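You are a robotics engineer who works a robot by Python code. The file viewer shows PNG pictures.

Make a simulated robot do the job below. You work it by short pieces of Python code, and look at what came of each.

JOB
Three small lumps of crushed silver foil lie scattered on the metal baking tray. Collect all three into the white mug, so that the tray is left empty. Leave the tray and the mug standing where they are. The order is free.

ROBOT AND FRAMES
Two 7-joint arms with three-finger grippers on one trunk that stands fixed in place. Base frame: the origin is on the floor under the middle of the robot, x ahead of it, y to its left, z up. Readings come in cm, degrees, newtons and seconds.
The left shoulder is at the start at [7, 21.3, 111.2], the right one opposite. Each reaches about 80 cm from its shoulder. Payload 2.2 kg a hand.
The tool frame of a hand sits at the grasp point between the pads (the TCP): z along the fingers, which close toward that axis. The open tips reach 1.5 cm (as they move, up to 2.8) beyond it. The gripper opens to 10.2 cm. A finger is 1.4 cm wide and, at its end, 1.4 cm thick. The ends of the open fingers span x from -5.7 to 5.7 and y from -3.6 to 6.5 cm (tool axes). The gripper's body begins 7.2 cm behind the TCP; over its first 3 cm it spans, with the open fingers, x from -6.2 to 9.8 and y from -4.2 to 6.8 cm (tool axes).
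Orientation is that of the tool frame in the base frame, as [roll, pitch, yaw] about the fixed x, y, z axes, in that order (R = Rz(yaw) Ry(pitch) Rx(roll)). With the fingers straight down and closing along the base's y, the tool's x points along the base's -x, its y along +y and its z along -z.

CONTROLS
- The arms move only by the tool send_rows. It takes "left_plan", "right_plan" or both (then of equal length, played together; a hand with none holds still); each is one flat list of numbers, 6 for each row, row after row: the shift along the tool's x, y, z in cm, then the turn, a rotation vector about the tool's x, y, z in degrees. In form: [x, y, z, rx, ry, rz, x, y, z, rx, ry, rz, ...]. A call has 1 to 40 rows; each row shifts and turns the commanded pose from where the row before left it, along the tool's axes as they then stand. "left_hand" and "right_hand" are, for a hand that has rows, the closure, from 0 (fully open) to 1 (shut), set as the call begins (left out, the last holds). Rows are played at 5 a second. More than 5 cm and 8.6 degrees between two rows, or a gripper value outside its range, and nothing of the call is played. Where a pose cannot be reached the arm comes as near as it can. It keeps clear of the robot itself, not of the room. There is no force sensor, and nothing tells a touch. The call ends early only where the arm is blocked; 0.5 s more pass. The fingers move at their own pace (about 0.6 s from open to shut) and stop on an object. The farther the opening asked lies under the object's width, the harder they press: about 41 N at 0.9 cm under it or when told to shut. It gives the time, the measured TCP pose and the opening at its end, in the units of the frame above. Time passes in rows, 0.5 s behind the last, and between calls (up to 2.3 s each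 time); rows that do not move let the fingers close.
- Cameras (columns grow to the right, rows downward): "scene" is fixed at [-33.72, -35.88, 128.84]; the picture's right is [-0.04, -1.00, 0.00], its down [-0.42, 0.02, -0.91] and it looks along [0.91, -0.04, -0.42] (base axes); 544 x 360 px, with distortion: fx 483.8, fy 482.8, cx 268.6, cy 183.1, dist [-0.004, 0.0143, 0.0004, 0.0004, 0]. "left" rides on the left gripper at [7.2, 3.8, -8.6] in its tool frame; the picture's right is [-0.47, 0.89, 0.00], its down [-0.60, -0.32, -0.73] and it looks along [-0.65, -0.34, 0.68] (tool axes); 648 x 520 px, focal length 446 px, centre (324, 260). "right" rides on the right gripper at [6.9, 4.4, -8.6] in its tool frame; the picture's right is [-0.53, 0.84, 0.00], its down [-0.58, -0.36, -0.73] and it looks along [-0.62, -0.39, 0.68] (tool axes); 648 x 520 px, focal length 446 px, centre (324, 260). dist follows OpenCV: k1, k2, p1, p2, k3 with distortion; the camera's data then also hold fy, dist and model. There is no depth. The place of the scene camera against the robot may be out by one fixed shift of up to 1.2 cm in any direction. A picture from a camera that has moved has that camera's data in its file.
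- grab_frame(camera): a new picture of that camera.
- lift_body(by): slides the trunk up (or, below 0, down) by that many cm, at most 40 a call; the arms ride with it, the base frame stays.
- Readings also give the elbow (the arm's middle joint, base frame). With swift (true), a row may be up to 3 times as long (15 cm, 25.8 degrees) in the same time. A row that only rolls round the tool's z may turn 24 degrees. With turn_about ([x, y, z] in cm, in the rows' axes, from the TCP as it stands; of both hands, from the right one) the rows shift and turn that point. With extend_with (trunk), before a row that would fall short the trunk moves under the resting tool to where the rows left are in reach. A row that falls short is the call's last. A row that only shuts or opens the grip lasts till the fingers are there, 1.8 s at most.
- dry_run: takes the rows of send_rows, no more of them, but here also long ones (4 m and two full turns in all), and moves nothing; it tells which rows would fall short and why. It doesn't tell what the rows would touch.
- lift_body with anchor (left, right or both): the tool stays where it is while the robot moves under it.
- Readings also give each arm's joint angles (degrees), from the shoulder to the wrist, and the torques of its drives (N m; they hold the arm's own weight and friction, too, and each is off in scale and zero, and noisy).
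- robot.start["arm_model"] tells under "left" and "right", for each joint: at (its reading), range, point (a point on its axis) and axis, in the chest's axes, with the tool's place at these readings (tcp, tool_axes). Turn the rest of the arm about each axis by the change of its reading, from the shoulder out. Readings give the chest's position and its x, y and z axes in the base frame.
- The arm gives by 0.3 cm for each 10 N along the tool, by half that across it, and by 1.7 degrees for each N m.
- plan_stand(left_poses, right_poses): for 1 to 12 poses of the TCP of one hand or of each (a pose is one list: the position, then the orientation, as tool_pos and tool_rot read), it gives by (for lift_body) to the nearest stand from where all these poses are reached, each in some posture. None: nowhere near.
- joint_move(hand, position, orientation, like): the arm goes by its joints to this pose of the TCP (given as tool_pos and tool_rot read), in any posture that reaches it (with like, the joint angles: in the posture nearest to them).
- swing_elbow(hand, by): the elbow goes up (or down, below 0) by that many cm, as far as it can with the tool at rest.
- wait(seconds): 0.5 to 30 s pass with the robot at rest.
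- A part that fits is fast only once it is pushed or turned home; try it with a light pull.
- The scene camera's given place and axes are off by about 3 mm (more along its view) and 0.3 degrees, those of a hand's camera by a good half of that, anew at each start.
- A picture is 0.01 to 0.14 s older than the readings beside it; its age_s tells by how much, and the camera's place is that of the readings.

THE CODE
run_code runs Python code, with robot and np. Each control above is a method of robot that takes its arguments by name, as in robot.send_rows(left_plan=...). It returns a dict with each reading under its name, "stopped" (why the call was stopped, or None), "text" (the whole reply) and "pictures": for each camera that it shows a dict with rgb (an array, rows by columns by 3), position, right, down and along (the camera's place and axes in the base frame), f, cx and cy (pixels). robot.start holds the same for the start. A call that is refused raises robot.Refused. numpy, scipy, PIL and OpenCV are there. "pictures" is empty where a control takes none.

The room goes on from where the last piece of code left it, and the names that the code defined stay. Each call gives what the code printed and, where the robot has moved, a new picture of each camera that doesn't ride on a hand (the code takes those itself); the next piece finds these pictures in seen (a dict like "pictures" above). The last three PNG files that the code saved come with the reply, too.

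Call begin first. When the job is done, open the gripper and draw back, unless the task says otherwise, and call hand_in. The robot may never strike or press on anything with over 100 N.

Request:
begin()

```text
The code runs in /workdir/runs/start0.
clock: 0.0
left_tool_pos: [43.99, -8.52, 109.77]
left_tool_rot: [180.0, 0.0, 180.0]
left_gripper_width: 9.99
left_joint angles: [110.5, -4.2, -78.0, 67.1, -74.6, 107.0, -104.2]
left_joint torques: [14.86, 1.85, 7.04, -1.33, 0.16, 0.11, -0.11]
left_elbow: [34.76, 16.31, 122.38]
right_tool_pos: [28.97, -42.11, 105.91]
right_tool_rot: [179.9, 0.0, 179.9]
right_gripper_width: 9.98
right_joint angles: [26.4, 129.2, -19.6, 119.6, 126.1, -83.3, 11.6]
right_joint torques: [3.39, 8.42, 4.95, -3.73, 0.03, 0.06, -0.12]
right_elbow: [1.53, -45.36, 128.65]
trunk travel left (down, up): [-65.0, 29.0]
chest position: [0.13, 0.04, 111.12]
chest axes: [[1.0, -0.0002, 0.0], [0.0002, 1.0, 0.0], [0.0, 0.0, 1.0]]
at 0 s; pictures: scene
```

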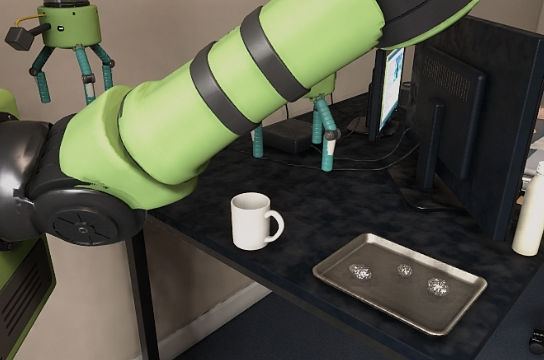

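```python
from PIL import Image
import json
print(robot.start.keys())
print(robot.start['arm_model'])
def show(p,name,s=2):
    im=Image.fromarray(p['rgb']); im=im.resize((im.width*s,im.height*s),Image.LANCZOS); im.save(name)
P={}
for c in ['scene','left','right']:
    r=robot.grab_frame(camera=c)
    P[c]=r['pictures'][c]
    print({k:v for k,v in P[c].items() if k!='rgb'})
    show(P[c],c+'.png',3 if c=='scene' else 2)
print(r['text'])
```

```text
dict_keys(['stopped', 'text', 'clock', 'left_tool_pos', 'left_tool_rot', 'left_gripper_width', 'left_joint angles', 'left_joint torques', 'left_elbow', 'right_tool_pos', 'right_tool_rot', 'right_gripper_width', 'right_joint angles', 'right_joint torques', 'right_elbow', 'trunk travel left (down, up)', 'chest position', 'chest axes', 'pictures', 'arm_model'])
{'left': {'at': [110.47, -4.23, -77.96, 67.06, -74.55, 107.02, -104.23], 'range': [[-66.0, 170.0], [-23.0, 147.0], [-147.0, 147.0], [2.0, 144.0], [-164.0, 164.0], [-115.0, 115.0], [-172.0, 172.0]], 'point': [[7.0, 14.62, 0.0], [7.0, 21.33, 0.0], [15.45, 20.66, 3.16], [34.78, 16.3, 11.01], [39.5, 8.94, 14.35], [43.94, -8.61, 19.89], [43.94, -8.61, 14.39]], 'axis': [[0.0, -1.0, 0.0], [-0.3497, 0.0, 0.9368], [-0.9343, 0.0738, -0.3488], [0.3276, -0.208, -0.9216], [-0.2347, 0.927, -0.2926], [0.9694, 0.2455, 0.0002], [-0.0001, -0.0001, 1.0]], 'slides': [False, False, False, False, False, False, False], 'tcp': [43.94, -8.61, -1.46], 'tool_axes': [[-1.0, 0.0003, -0.0001], [0.0003, 1.0, 0.0001], [0.0001, 0.0001, -1.0]]}, 'right': {'at': [26.44, 129.23, -19.57, 119.63, 126.06, -83.27, 11.57], 'range': [[-66.0, 170.0], [-23.0, 147.0], [-147.0, 147.0], [2.0, 144.0], [-164.0, 164.0], [-115.0, 115.0], [-172.0, 172.0]], 'point': [[7.0, -14.62, 0.0], [7.0, -21.33, 0.0], [4.45, -28.34, 5.12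], [1.27, -45.3, 17.61], [10.59, -45.77, 18.25], [29.01, -42.0, 16.03], [29.01, -42.0, 10.53]], 'axis': [[0.0, -1.0, 0.0], [-0.8954, 0.0, -0.4452], [-0.2815, -0.7747, 0.5662], [-0.0249, 0.5958, 0.8027], [0.973, 0.1988, -0.1173], [0.2002, -0.9798, 0.0001], [-0.0001, -0.0002, -1.0]], 'slides': [False, False, False, False, False, False, False], 'tcp': [29.01, -42.01, -5.32], 'tool_axes': [[-1.0, 0.0003, 0.0001], [0.0003, 1.0, -0.0002], [-0.0001, -0.0002, -1.0]]}}
{'position': array([-33.72, -35.88, 128.84]), 'right': array([-0.0402, -0.9992,  0.    ]), 'down': array([-0.4217,  0.0169, -0.9066]), 'along': array([ 0.9059, -0.0364, -0.422 ]), 'f': 483.8, 'cx': 268.6, 'cy': 183.1, 'fy': 482.8, 'dist': array([-0.004 ,  0.0143,  0.0004,  0.0004,  0.    ]), 'model': 'radial', 'age_s': 0.098}
{'position': array([ 36.86,  -4.75, 118.41]), 'right': array([0.4646, 0.8855, 0.0009]), 'down': array([ 0.6041, -0.3177,  0.7308]), 'along': array([ 0.6475, -0.339 , -0.6825]), 'f': 446.3, 'cx': 324.0, 'cy': 260.0, 'age_s': 0.025}
{'position': array([ 21.97, -37.64, 114.64]), 'right': array([ 5.334e-01,  8.458e-01, -1.000e-04]), 'down': array([ 0.5778, -0.3644,  0.7303]), 'along': array([ 0.6176, -0.3896, -0.6832]), 'f': 446.3, 'cx': 324.0, 'cy': 260.0, 'age_s': 0.046}
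taken
at 0 s; pictures: scene.png, left.png, right.png
```

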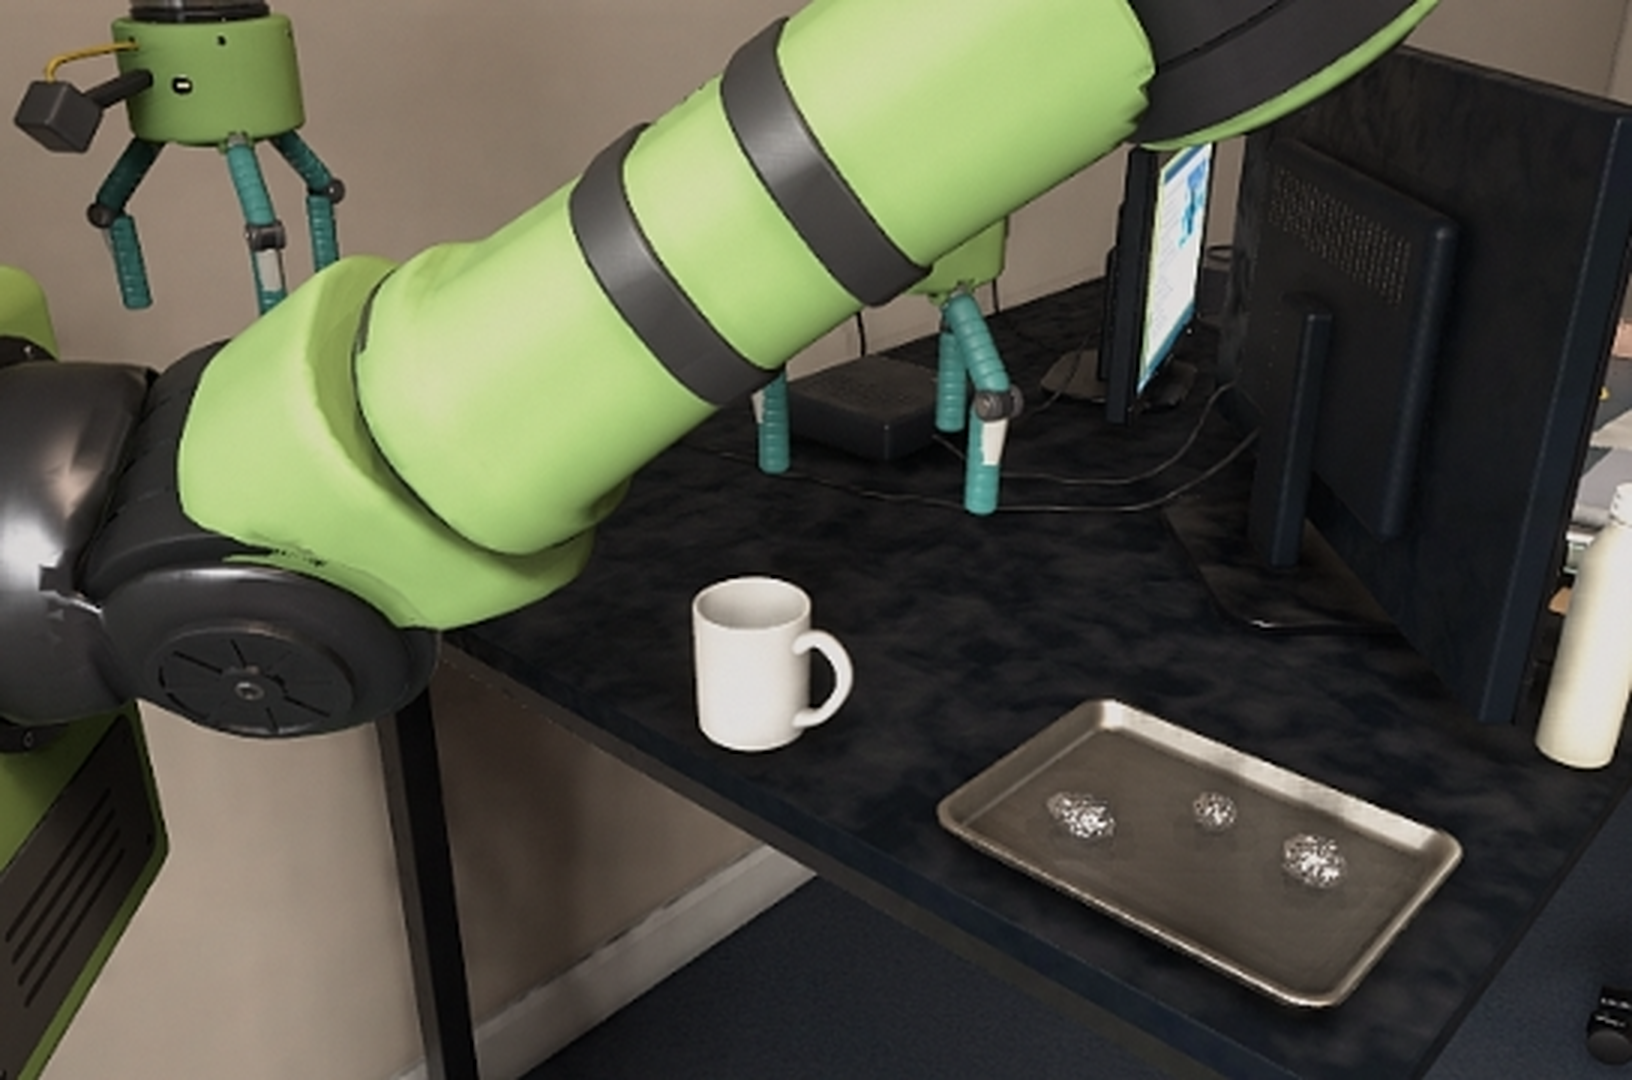

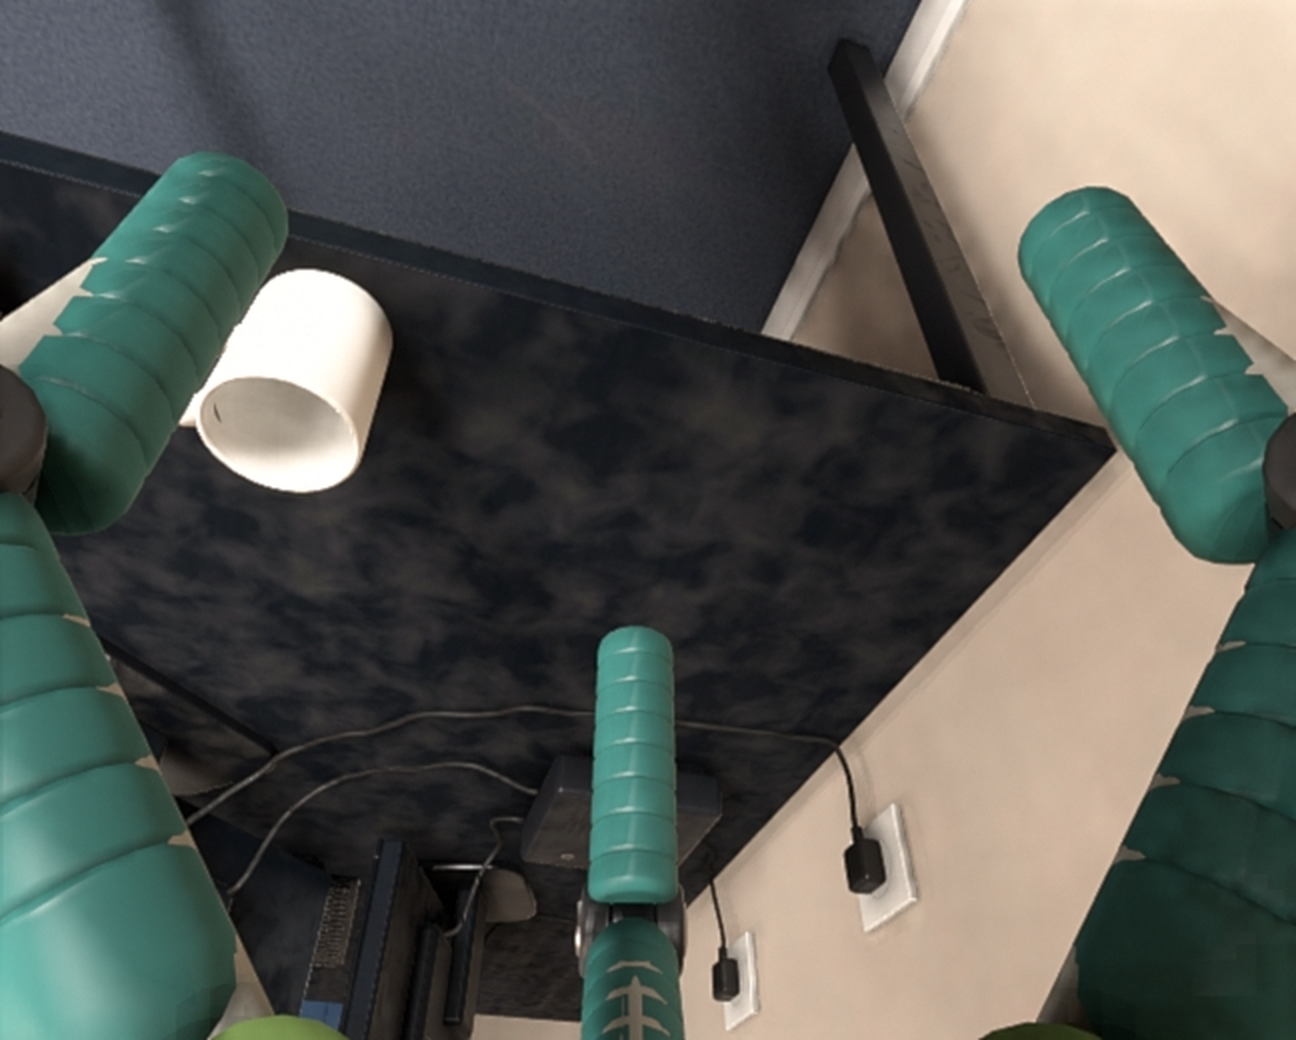

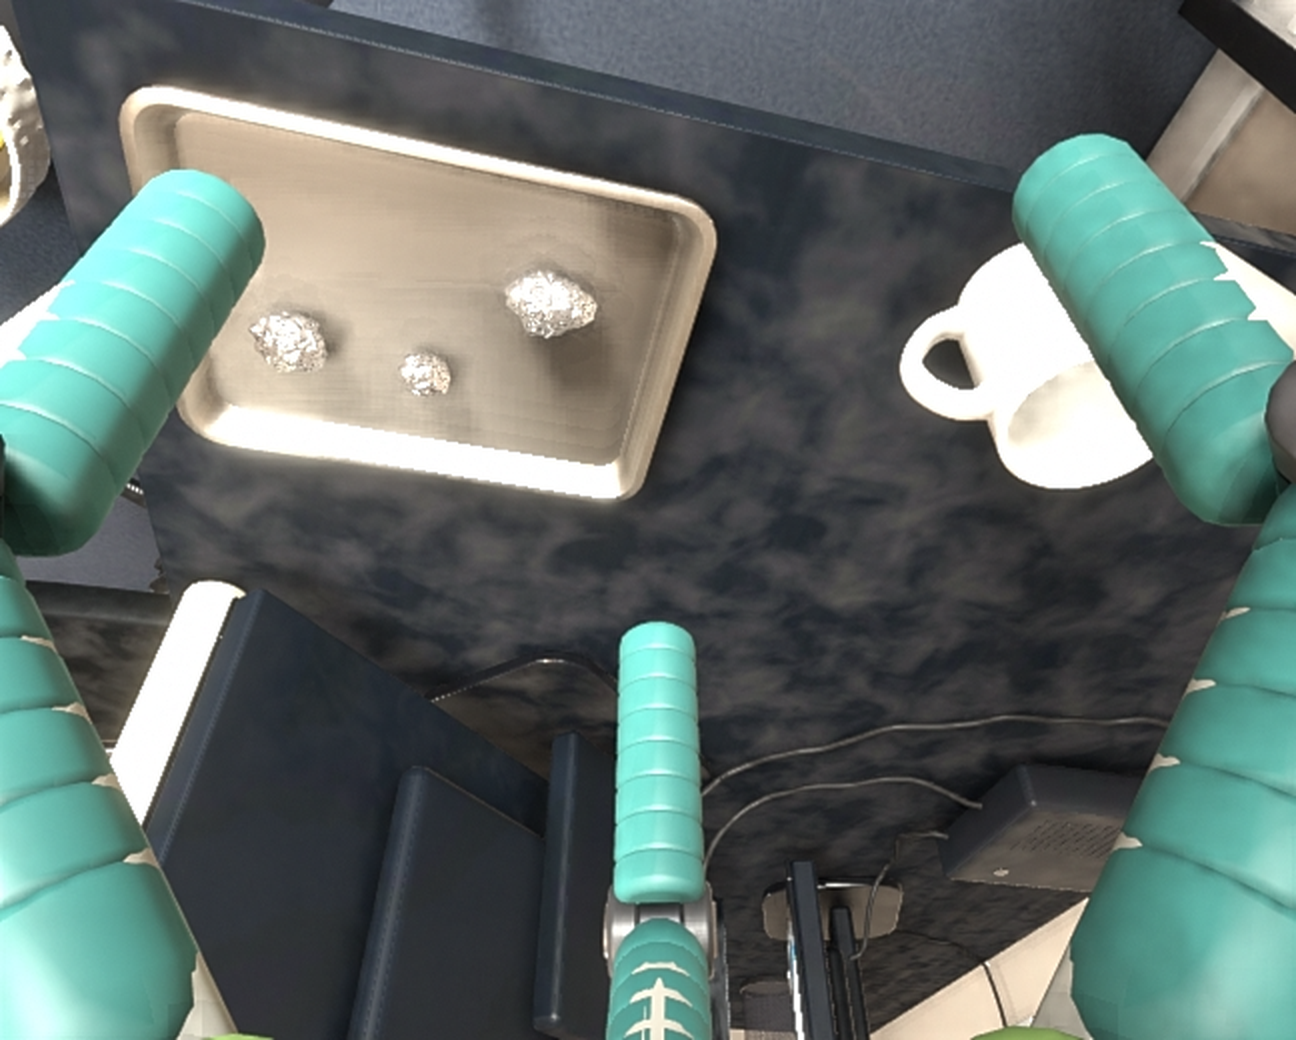

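```python
import cv2
from scipy.spatial.transform import Rotation as Rot
def ray(p,u,v,s=1):
    u=(u+0.5)/s-0.5; v=(v+0.5)/s-0.5
    fy=p.get('fy',p['f'])
    if 'dist' in p:
        K=np.array([[p['f'],0,p['cx']],[0,fy,p['cy']],[0,0,1]])
        x,y=cv2.undistortPoints(np.array([[[u,v]]],float),K,np.array(p['dist']))[0,0]
    else: x,y=(u-p['cx'])/p['f'],(v-p['cy'])/fy
    d=np.array(p['right'])*x+np.array(p['down'])*y+np.array(p['along'])
    return np.array(p['position'],float),d/np.linalg.norm(d)
def tri(rays):
    A=np.zeros((3,3));b=np.zeros(3)
    for o,d in rays:
        M=np.eye(3)-np.outer(d,d);A+=M;b+=M@o
    x=np.linalg.solve(A,b)
    return x.round(2),[round(float(np.linalg.norm(np.cross(x-o,d))),2) for o,d in rays]
def onz(r,z):
    o,d=r; return (o+d*(z-o[2])/d[2]).round(2)
def proj(p,X):
    d=np.array(X)-p['position']; z=d@p['along']
    return np.array([p['cx']+p['f']*(d@p['right'])/z,p['cy']+p.get('fy',p['f'])*(d@p['down'])/z])
S,L,R=P['scene'],P['left'],P['right']
for n,a,b in [('A',(1082,815),(551,303)),('B',(1214,810),(425,374)),('C',(1313,860),(289,342)),('tray c1',(1105,701),(630,496)),('tray c2',(940,812),(710,212)),('tray c3',(1330,1003),(135,93)),('c4',(1460,848),(190,430))]:
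    print(n,tri([ray(S,*a,3),ray(R,*b,2)]))
print('mug rim',tri([ray(S,752,602,3),ray(L,279,433,2)]),tri([ray(S,752,602,3),ray(L,279,433,2),ray(R,1080,425,2)]))
```

```text
A (array([ 41.29, -56.  ,  75.04]), [0.25, 0.25])
B (array([ 41.11, -64.39,  75.31]), [0.19, 0.19])
C (array([ 35.54, -68.74,  75.58]), [0.1, 0.1])
tray c1 (array([ 56.01, -60.8 ,  74.35]), [0.36, 0.36])
tray c2 (array([ 40.89, -46.68,  75.82]), [0.51, 0.51])
tray c3 (array([ 23.32, -64.83,  75.55]), [0.53, 0.53])
c4 (array([ 36.7 , -78.31,  75.44]), [0.06, 0.06])
mug rim (array([ 55.04, -35.72,  83.69]), [0.05, 0.05]) (array([ 54.9 , -35.52,  83.83]), [0.2, 0.12, 0.23])
at 0 s; pictures: none, as the robot has not moved
```

```python
print('monitor bottom corner',tri([ray(S,1495,722,3),ray(R,255,592,2)]))
print('bottle base',onz(ray(S,1578,750,3),73.5), onz(ray(R,210,600,2),73.5))
print('monitor back hump bottom', tri([ray(S,1392,535,3),ray(R,415,768,2)]))
print('stand bottom', tri([ray(S,1280,563,3),ray(R,566,735,2)]))
print('table front edge', onz(ray(S,445,632,3),73.5), onz(ray(S,1290,1075,3),73.5))
state={}
def upd(r):
    for k,v in r.items():
        if k not in('pictures','text'): state[k]=v
    return r
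upd(robot.start)
def RM(rpy): return Rot.from_euler('xyz',rpy,degrees=True)
cmd={h:[np.array(state[h+'_tool_pos'],float),RM(state[h+'_tool_rot'])] for h in('left','right')}
def rows_to(p0,R0,p1,R1,step=3.0,astep=6.0,n=None):
    p1=np.array(p1,float)
    rv=(R0.inv()*R1).as_rotvec()
    if n is None: n=max(1,int(np.ceil(max(np.linalg.norm(p1-p0)/step,np.degrees(np.linalg.norm(rv))/astep))))
    rows=[];Rc=R0
    for i in range(n):
        d=Rc.inv().apply((p1-p0)/n)
        rows+=list(d)+list(np.degrees(rv/n))
        Rc=Rc*Rot.from_rotvec(rv/n)
    return [float(x) for x in rows]
def cur(h='right'): return np.array(state[h+'_tool_pos'],float),RM(state[h+'_tool_rot'])
def rep(r,h='right'):
    print('stopped',r.get('stopped'),'| pos',r[h+'_tool_pos'],'rot',r[h+'_tool_rot'],'w',r[h+'_gripper_width'],'| j',r[h+'_joint angles'],'elbow',r[h+'_elbow'],'chest',r['chest position'],'tq',r[h+'_joint torques'])
def move(p,rpy=None,h='right',grip=None,step=3.0,astep=6.0,dry=False):
    p0,R0=cur(h); R1=R0 if rpy is None else RM(rpy)
    rows=rows_to(p0,R0,p,R1,step,astep)
    kw={h+'_plan':rows}
    if dry:
        r=robot.dry_run(**kw); print(r['text']); return r
    if grip is not None: kw[h+'_hand']=grip
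    r=upd(robot.send_rows(**kw)); rep(r,h); return r
def grab(c,name=None,s=2):
    p=robot.grab_frame(camera=c)['pictures'][c]
    if name: show(p,name,s)
    return p
move([33,-58,92],[180,0,180],dry=True)
for X in [(41.3,-56,77),(41.1,-64.4,77),(35.5,-68.7,77),(55,-35.6,88)]:
    move(X,[180,0,180],dry=True)
```

```text
monitor bottom corner (array([ 47.76, -85.28,  77.2 ]), [0.12, 0.12])
bottle base [ 49.93 -93.01  73.5 ] [ 49.06 -93.39  73.5 ]
monitor back hump bottom (array([ 62.83, -83.25,  84.1 ]), [0.22, 0.22])
stand bottom (array([ 77.06, -80.94,  75.19]), [0.1, 0.1])
table front edge [ 70.63 -10.88  73.5 ] [ 20.86 -62.64  73.5 ]
every row is in reach
every row is in reach
every row is in reach
every row is in reach
every row is in reach
at 0 s; pictures: scene
```

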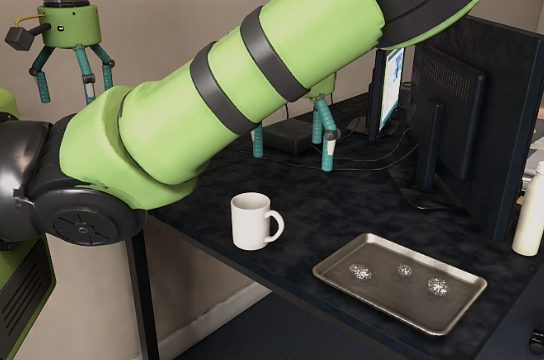

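```python
move([36,-58,94],[180,0,180])
R1=grab('right','r1.png')
S1=grab('scene','s1.png',3)
```

```text
stopped None | pos [35.91, -57.84, 94.16] rot [179.9, 0.0, 179.9] w 9.98 | j [3.1, 106.7, -15.2, 84.3, 108.0, -80.2, -9.9] elbow [9.26, -50.44, 119.24] chest [-0.05, 0.03, 111.2] tq [6.19, 13.32, 6.12, -2.25, -0.12, 0.17, -0.07]
at 2 s; pictures: scene, r1.png, s1.png
```

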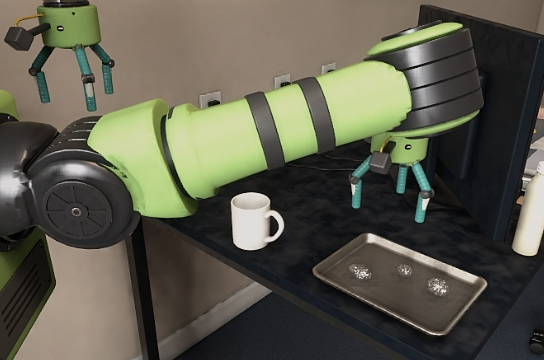

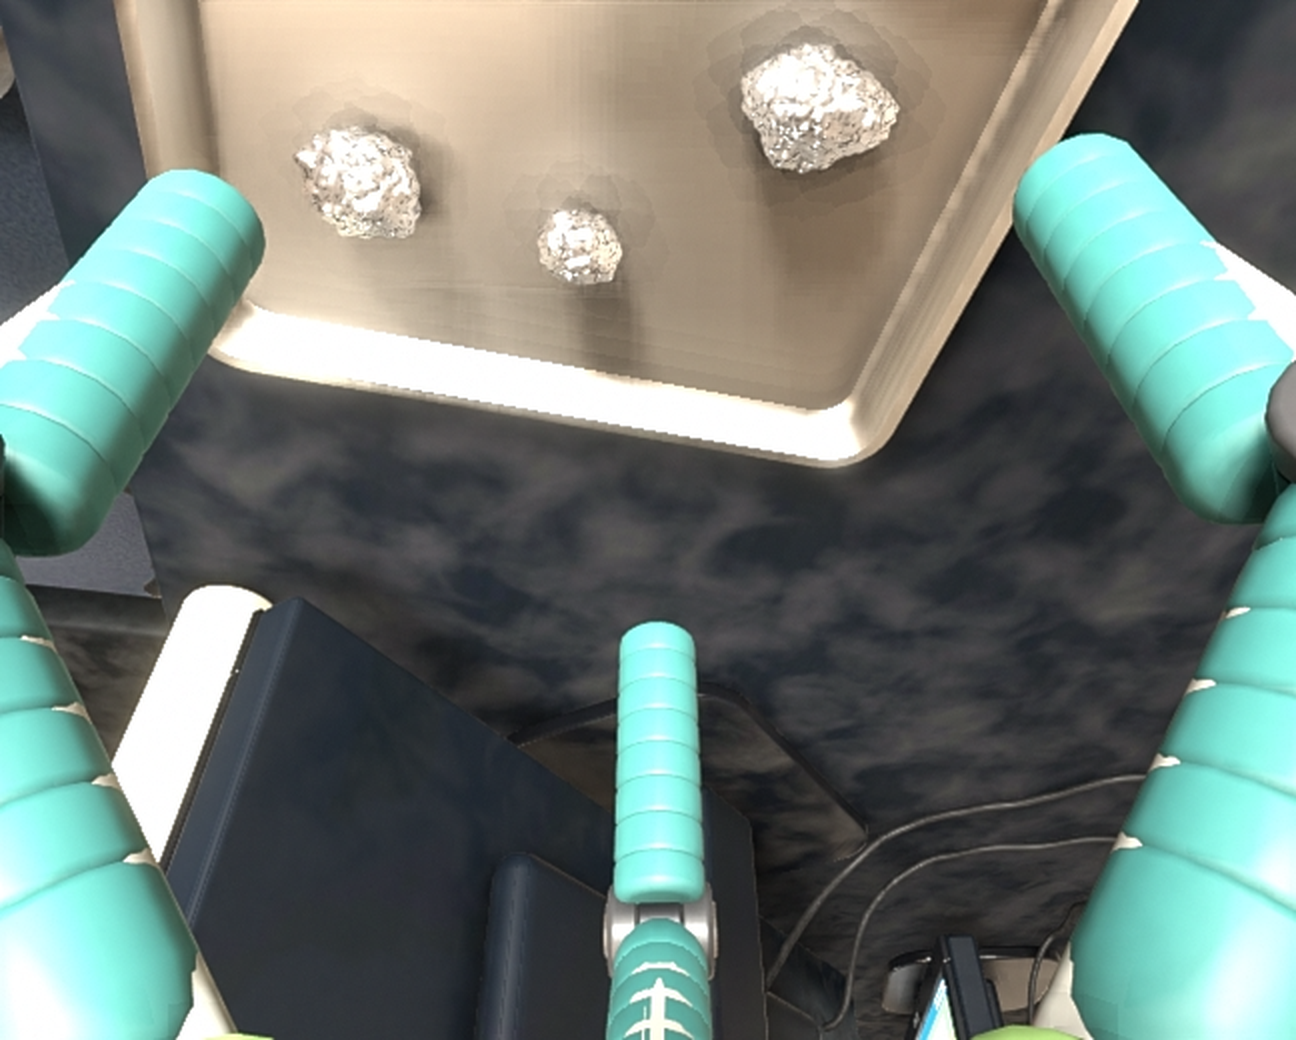

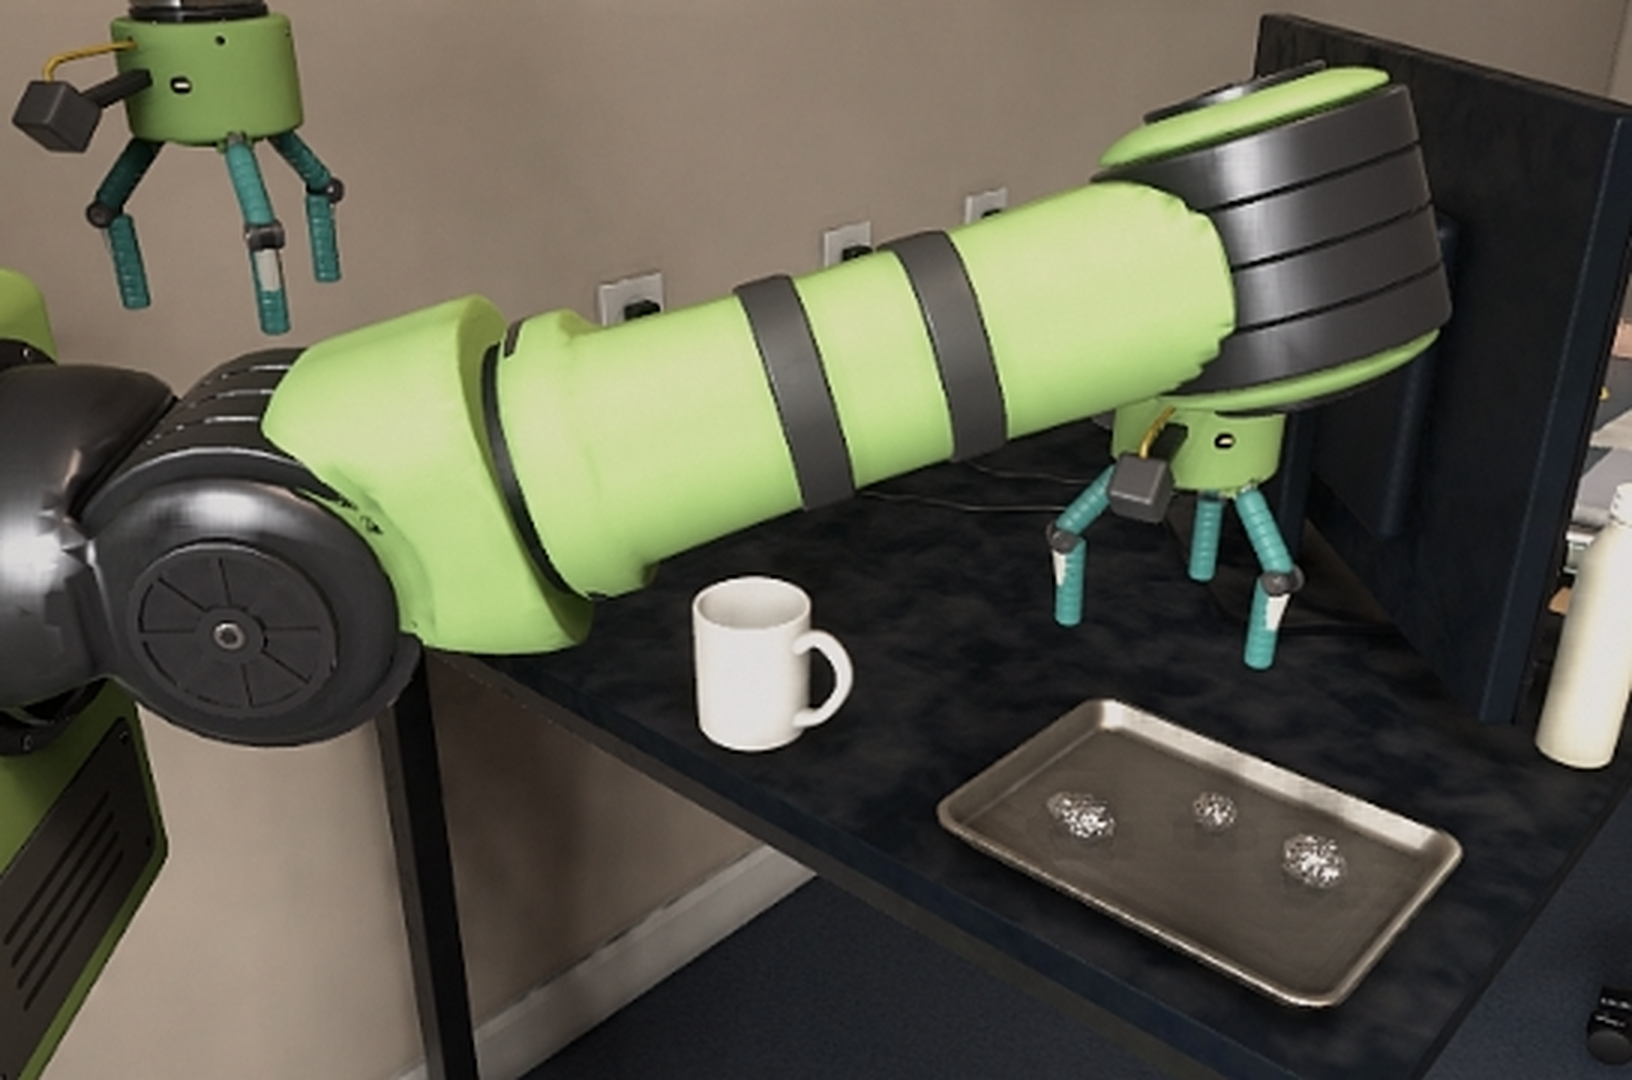

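```python
move([30,-61,86],[180,0,180],grip=0.4)
R2=grab('right','r2.png')
S2=grab('scene','s2.png',3)
move([37,-50,86],[180,0,180])
R3=grab('right','r3.png')
```

```text
stopped None | pos [29.99, -61.06, 85.71] rot [179.9, 0.0, 179.9] w 5.89 | j [15.6, 108.2, -46.2, 86.6, 111.6, -62.9, -18.3] elbow [7.27, -50.48, 118.71] chest [-0.01, 0.01, 111.2] tq [4.8, 14.46, 5.33, -2.43, -0.1, 0.09, -0.05]
stopped None | pos [37.13, -50.06, 86.02] rot [-179.9, -0.2, -179.6] w 5.89 | j [5.4, 92.8, -15.2, 99.7, 90.9, -80.0, 8.7] elbow [9.59, -51.7, 112.3] chest [-0.04, -0.01, 111.37] tq [7.42, 12.49, 6.82, -0.2, -0.05, -0.03, -0.1]
at 5 s; pictures: scene, r2.png, s2.png, r3.png
```

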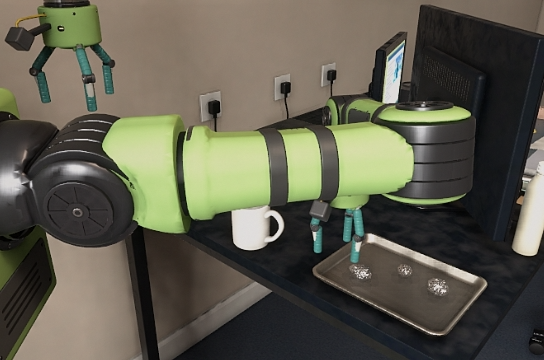

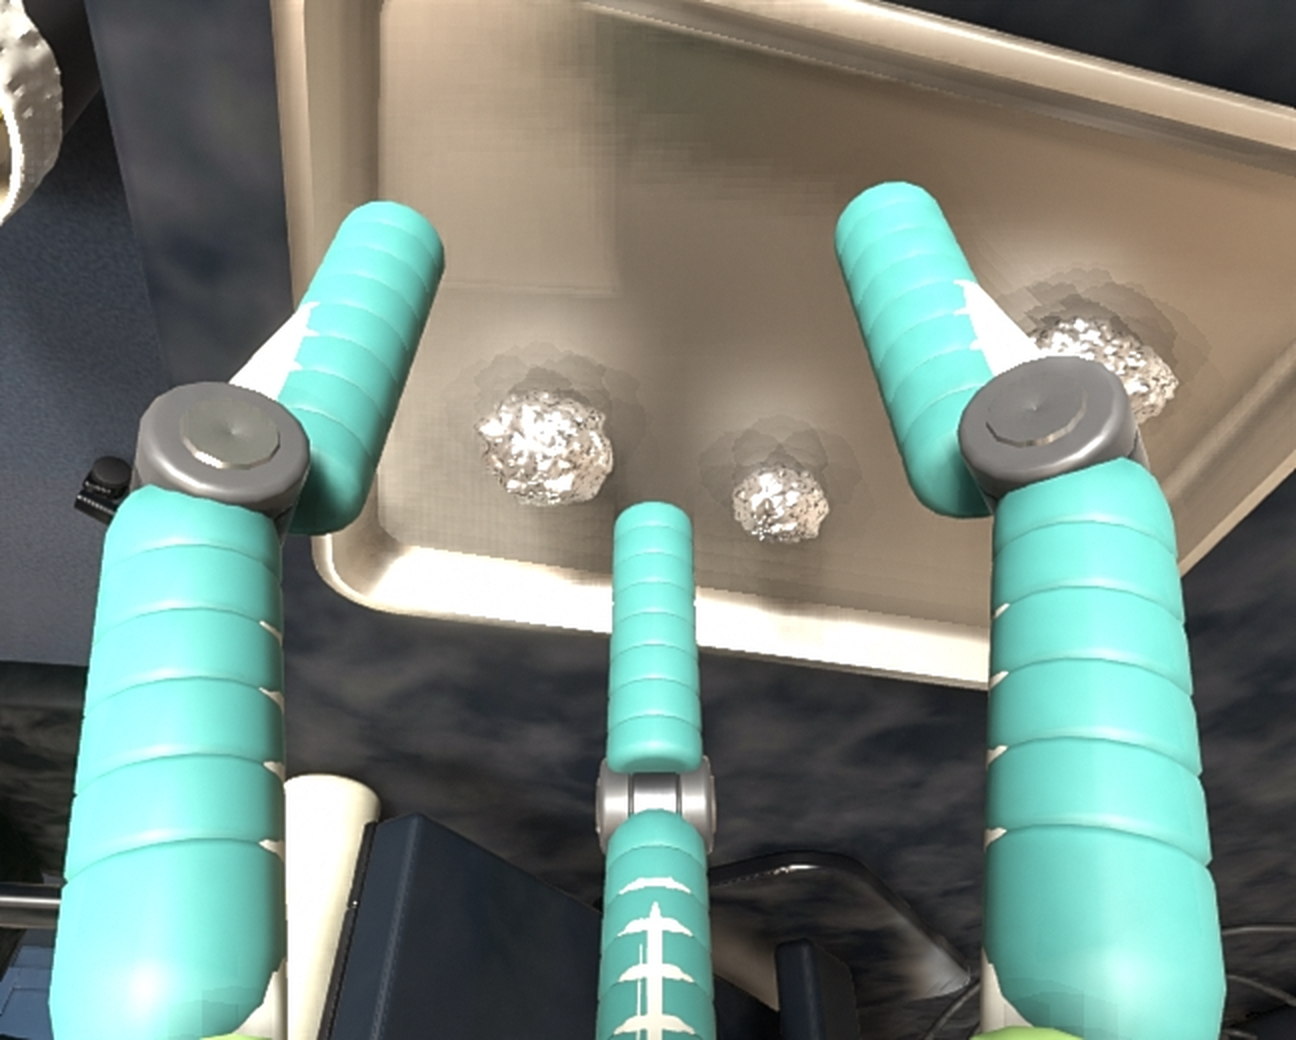

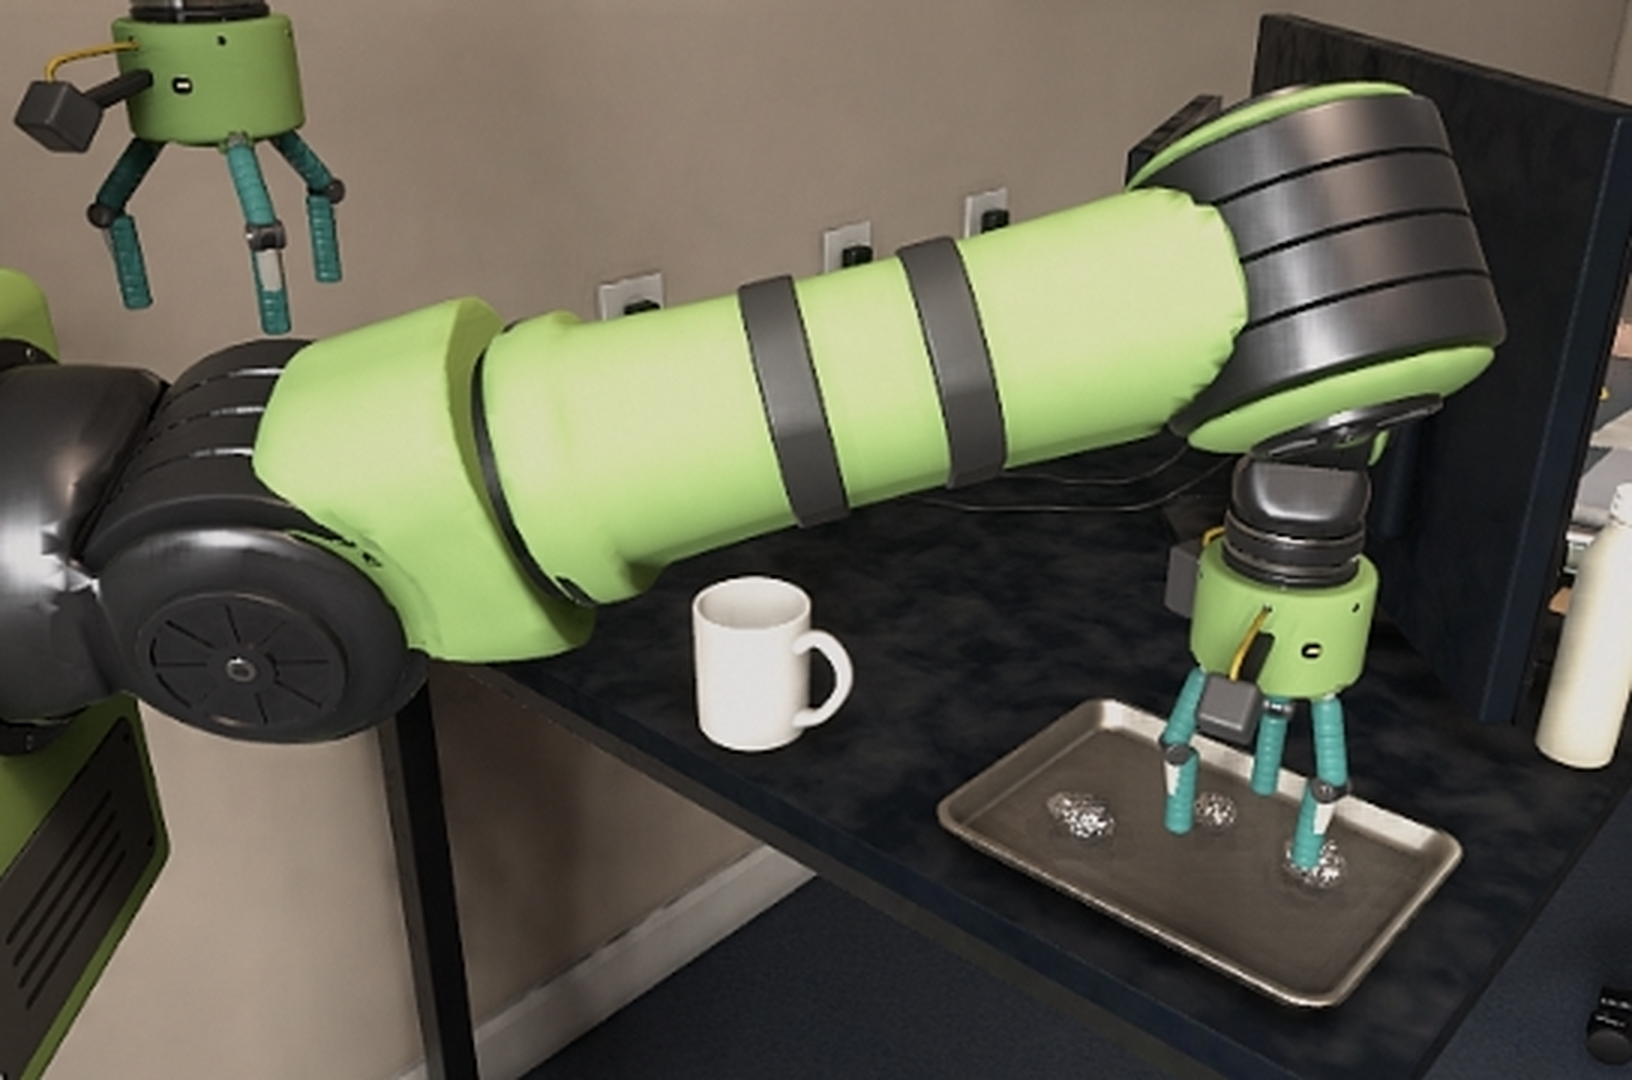

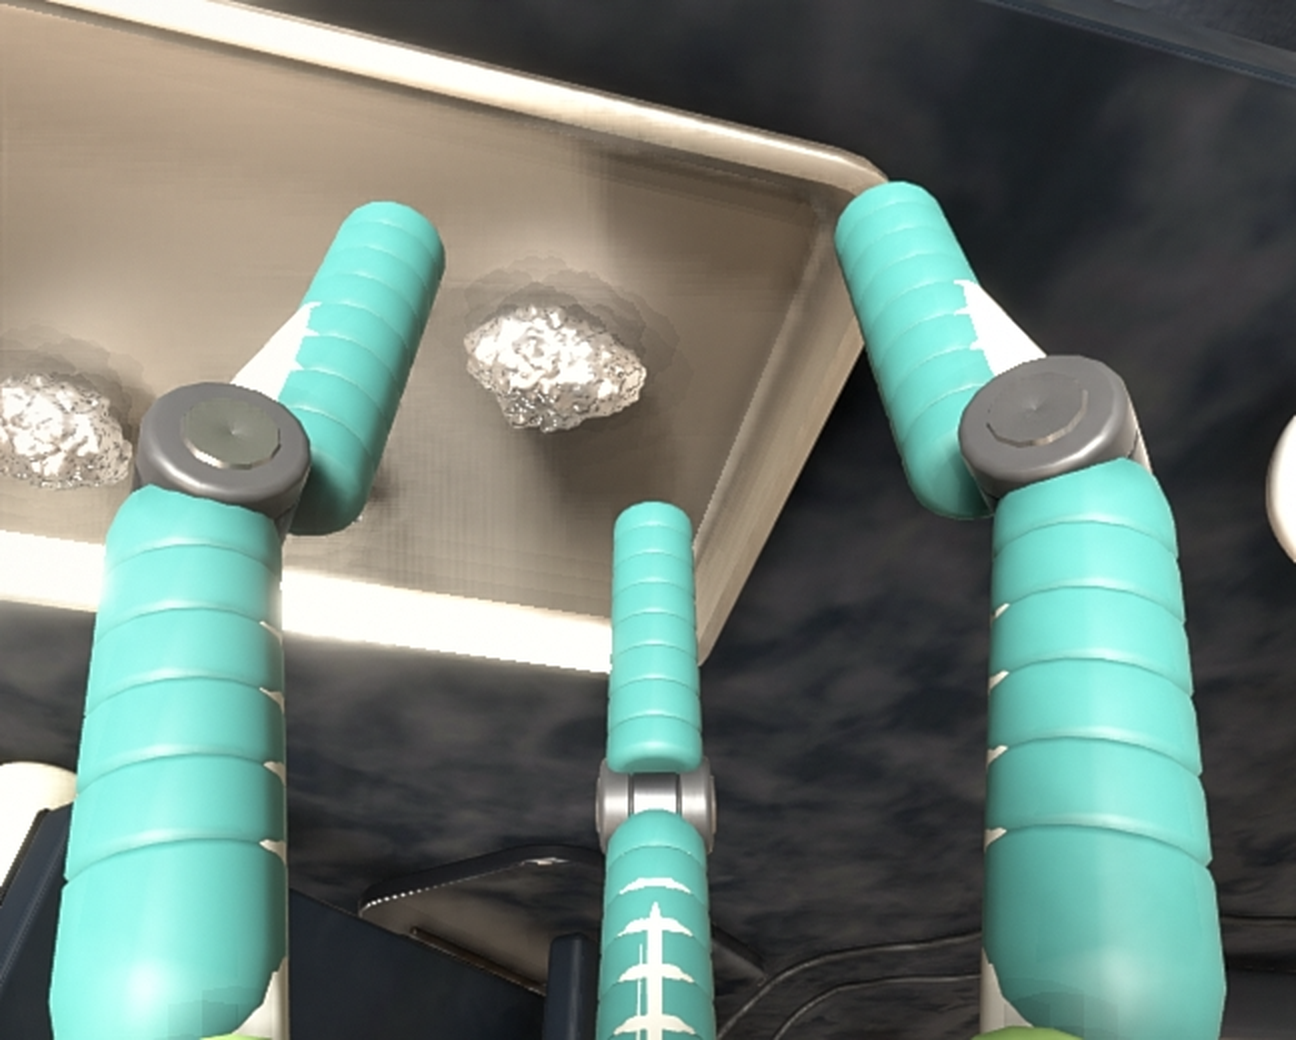

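```python
A=tri([ray(R,551,303,2),ray(R1,818,108,2),ray(R3,556,366,2)]);print(A)
B=tri([ray(R,425,374,2),ray(R1,580,246,2),ray(R2,781,504,2)]);print(B)
C=tri([ray(R,289,342,2),ray(R1,360,182,2),ray(R2,546,447,2),ray(R3,55,430,2)]);print(C)
print('A tip',tri([ray(R,597,308,2),ray(R1,899,113,2),ray(R3,647,375,2)]))
print('floor c4',tri([ray(R,228,405,2),ray(R1,255,308,2),ray(R2,410,548,2)]))
print('floor c1',tri([ray(R,620,463,2),ray(R1,845,405,2)]))
print('monitor',tri([ray(R,262,592,2),ray(R1,298,598,2),ray(R2,420,815,2)]))
# rectified top views
def rect(p,z,x0=20,x1=60,y0=-82,y1=-42,s=20):
    xs=np.arange(x1,x0,-1/s);ys=np.arange(y1,y0,-1/s)
    X,Y=np.meshgrid(xs,ys,indexing='ij')
    D=np.stack([X,Y,np.full_like(X,z)],-1)-p['position']
    zz=D@p['along'];u=p['cx']+p['f']*(D@p['right'])/zz;v=p['cy']+p.get('fy',p['f'])*(D@p['down'])/zz
    return cv2.remap(p['rgb'],u.astype('f4'),v.astype('f4'),cv2.INTER_CUBIC)
ims=[rect(p,75.3) for p in (R,R1,R2,R3)]
Image.fromarray(np.vstack([np.hstack(ims[:2]),np.hstack(ims[2:])])).save('rect.png')
for p,n in((R,'R'),(R1,'R1')):
    for X,w in ((A,0),(B,0),(C,0)):
        print(n,'cm per px(2x)',((X[0]-p['position'])@p['along'])/p['f']/2)
```

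```text
(array([ 40.58, -55.06,  76.53]), [0.08, 0.07, 0.01])
(array([ 40.45, -63.3 ,  76.69]), [0.09, 0.05, 0.03])
(array([ 35.15, -67.7 ,  76.7 ]), [0.04, 0.05, 0.04, 0.02])
A tip (array([ 41.83, -53.14,  76.85]), [0.05, 0.04, 0.01])
floor c4 (array([ 36.48, -74.1 ,  76.38]), [0.16, 0.18, 0.17])
floor c1 (array([ 52.73, -59.1 ,  74.82]), [0.03, 0.03])
monitor (array([ 46.76, -82.54,  78.85]), [0.05, 0.03, 0.08])
R cm per px(2x) 0.049649473448353125
R cm per px(2x) 0.05303363656733139
R cm per px(2x) 0.051279354694151916
R1 cm per px(2x) 0.028717977817611474
R1 cm per px(2x) 0.032104969751288376
R1 cm per px(2x) 0.030348020389872284
at 5 s; pictures: rect.png
```

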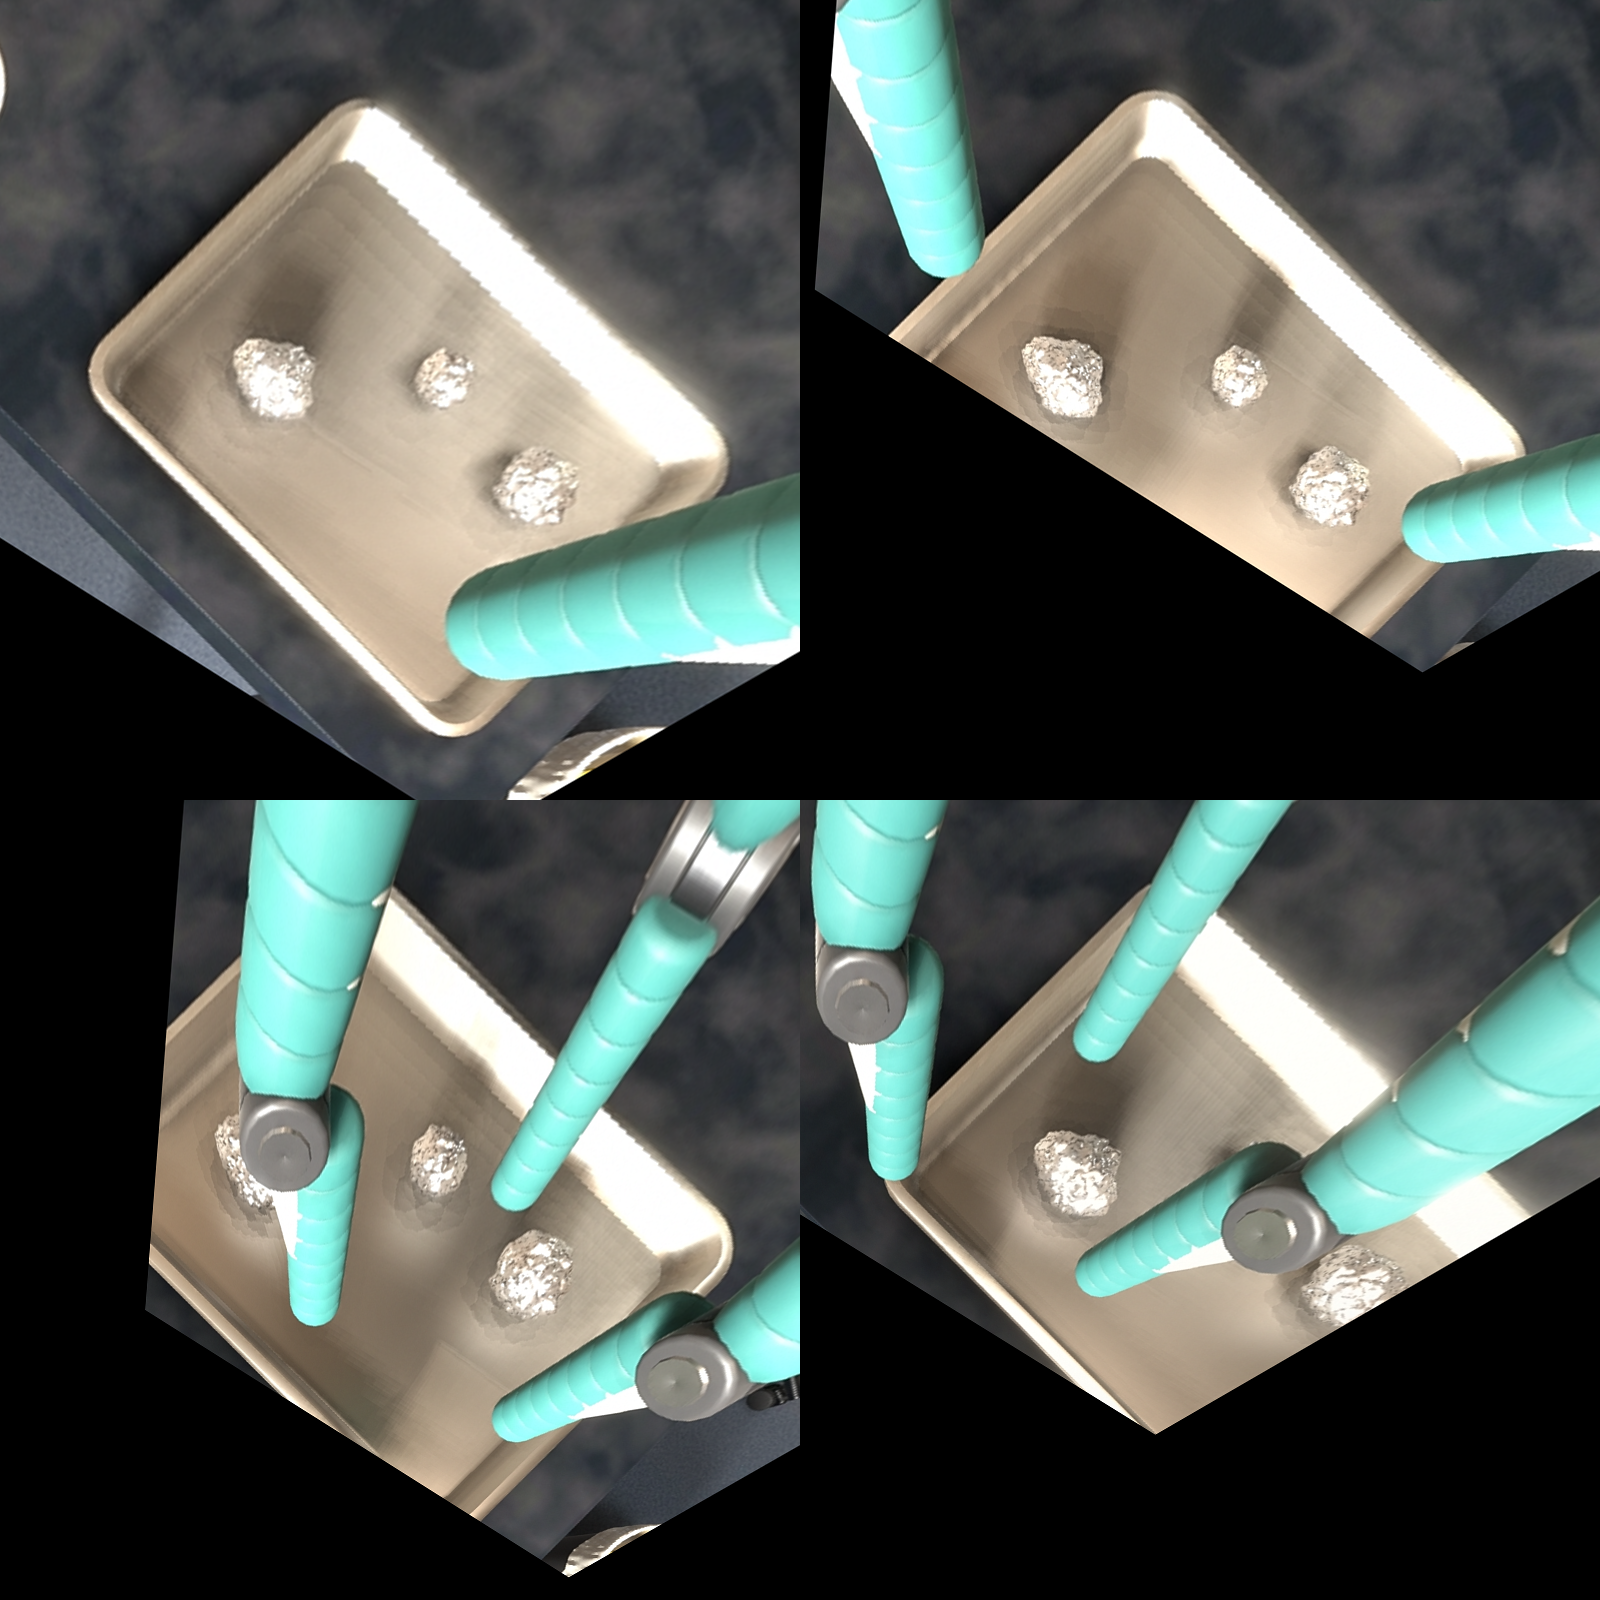

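```python
def g(p,z,box):
    im=rect(p,z,*box,s=10).astype('f4').mean(-1)
    return cv2.GaussianBlur(im,(0,0),1.5)-cv2.GaussianBlur(im,(0,0),12)
def ncc(a,b):
    a=a-a.mean();b=b-b.mean();return (a*b).sum()/np.sqrt((a*a).sum()*(b*b).sum())
for (p,q,box) in [(R,R1,(52,62,-76,-67)),(R,R3,(52,60,-54,-47)),(R,R2,(51,58,-76,-70)),(R1,R2,(51,58,-76,-70)),(R,R1,(57,66,-64,-56))]:
    zs=np.arange(72,78,0.1); sc=[ncc(g(p,z,box),g(q,z,box)) for z in zs]
    print(box,zs[np.argmax(sc)].round(2),max(sc))
# fingertips in tool frame: ray through tip for width 5.89
p0,Rt=cur()
for uv in [(652,520),(390,228),(890,210)]:
    o,d=ray(R3,*uv,2); o=Rt.inv().apply(o-p0); d=Rt.inv().apply(d)
    for z in (2,2.4,2.8):
        x=o+d*(z-o[2])/d[2]; print(uv,x.round(2),np.hypot(*x[:2]).round(2),np.degrees(np.arctan2(x[1],x[0])).round(1))
```

```text
(52, 62, -76, -67) 73.7 0.7817889
(52, 60, -54, -47) 73.3 0.28435582
(51, 58, -76, -70) 75.2 0.03587036
(51, 58, -76, -70) 74.4 0.062406268
(57, 66, -64, -56) 75.4 0.9200579
(652, 520) [-2.77 -1.74  2.  ] 3.27 -147.9
(652, 520) [-3.14 -1.96  2.4 ] 3.7 -147.9
(652, 520) [-3.5  -2.19  2.8 ] 4.13 -147.9
(390, 228) [ 3.8  -1.66  2.  ] 4.14 -23.6
(390, 228) [ 3.68 -1.88  2.4 ] 4.13 -27.1
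(390, 228) [ 3.56 -2.1   2.8 ] 4.13 -30.6
(890, 210) [0.55 3.96 2.  ] 4.0 82.1
(890, 210) [0.31 3.94 2.4 ] 3.96 85.5
(890, 210) [0.07 3.93 2.8 ] 3.93 89.0
at 5 s; pictures: none, as the robot has not moved
```

```python
ims=[np.clip(rect(p,75.2,35,75,-82,-36,s=15).astype('f4')*2.0,0,255).astype('u1') for p in (R,R1,R2,R3)]
Image.fromarray(np.vstack([np.hstack(ims[:2]),np.hstack(ims[2:])])).save('rect.png')
def g(p,z,box):
    im=rect(p,z,*box,s=10).astype('f4').mean(-1)
    return im,cv2.GaussianBlur(im,(0,0),1.5)-cv2.GaussianBlur(im,(0,0),10)
zs=np.arange(73,77.5,0.1)
for x in range(44,68,5):
  for y in range(-78,-40,5):
    box=(x,x+5,y,y+5); out=[]
    for (p,q,n) in [(R,R1,'01'),(R,R2,'02'),(R,R3,'03'),(R1,R2,'12'),(R1,R3,'13')]:
        a,_=g(p,75,box);b,_=g(q,75,box)
        if max(a.max(),b.max())>110 or min(a.min(),b.min())<3: continue
        sc=[ncc(g(p,z,box)[1],g(q,z,box)[1]) for z in zs]
        if max(sc)>0.8: out.append((n,round(float(zs[np.argmax(sc)]),1),round(float(max(sc)),2)))
    if out: print(box,out)
```

```text
(49, 54, -78, -73) [('01', 75.9, 0.9)]
(49, 54, -73, -68) [('01', 75.8, 0.95)]
(54, 59, -78, -73) [('01', 75.2, 0.87), ('03', 75.4, 0.98), ('13', 75.1, 0.98)]
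(54, 59, -73, -68) [('01', 75.1, 0.91), ('02', 75.2, 0.96), ('03', 75.5, 0.99), ('12', 75.0, 0.98), ('13', 75.2, 0.98)]
(54, 59, -68, -63) [('01', 75.6, 0.92)]
(59, 64, -78, -73) [('03', 75.5, 0.99)]
(59, 64, -73, -68) [('02', 75.3, 0.95)]
(59, 64, -68, -63) [('01', 75.4, 0.93)]
(59, 64, -63, -58) [('01', 75.1, 0.89)]
(59, 64, -58, -53) [('01', 75.3, 0.91), ('03', 75.6, 0.98), ('13', 75.2, 0.99)]
(64, 69, -63, -58) [('01', 75.0, 0.88), ('03', 75.5, 0.99), ('13', 75.2, 0.99)]
(64, 69, -58, -53) [('01', 75.2, 0.93), ('03', 75.6, 0.97), ('13', 75.2, 0.99)]
at 5 s; pictures: rect.png
```

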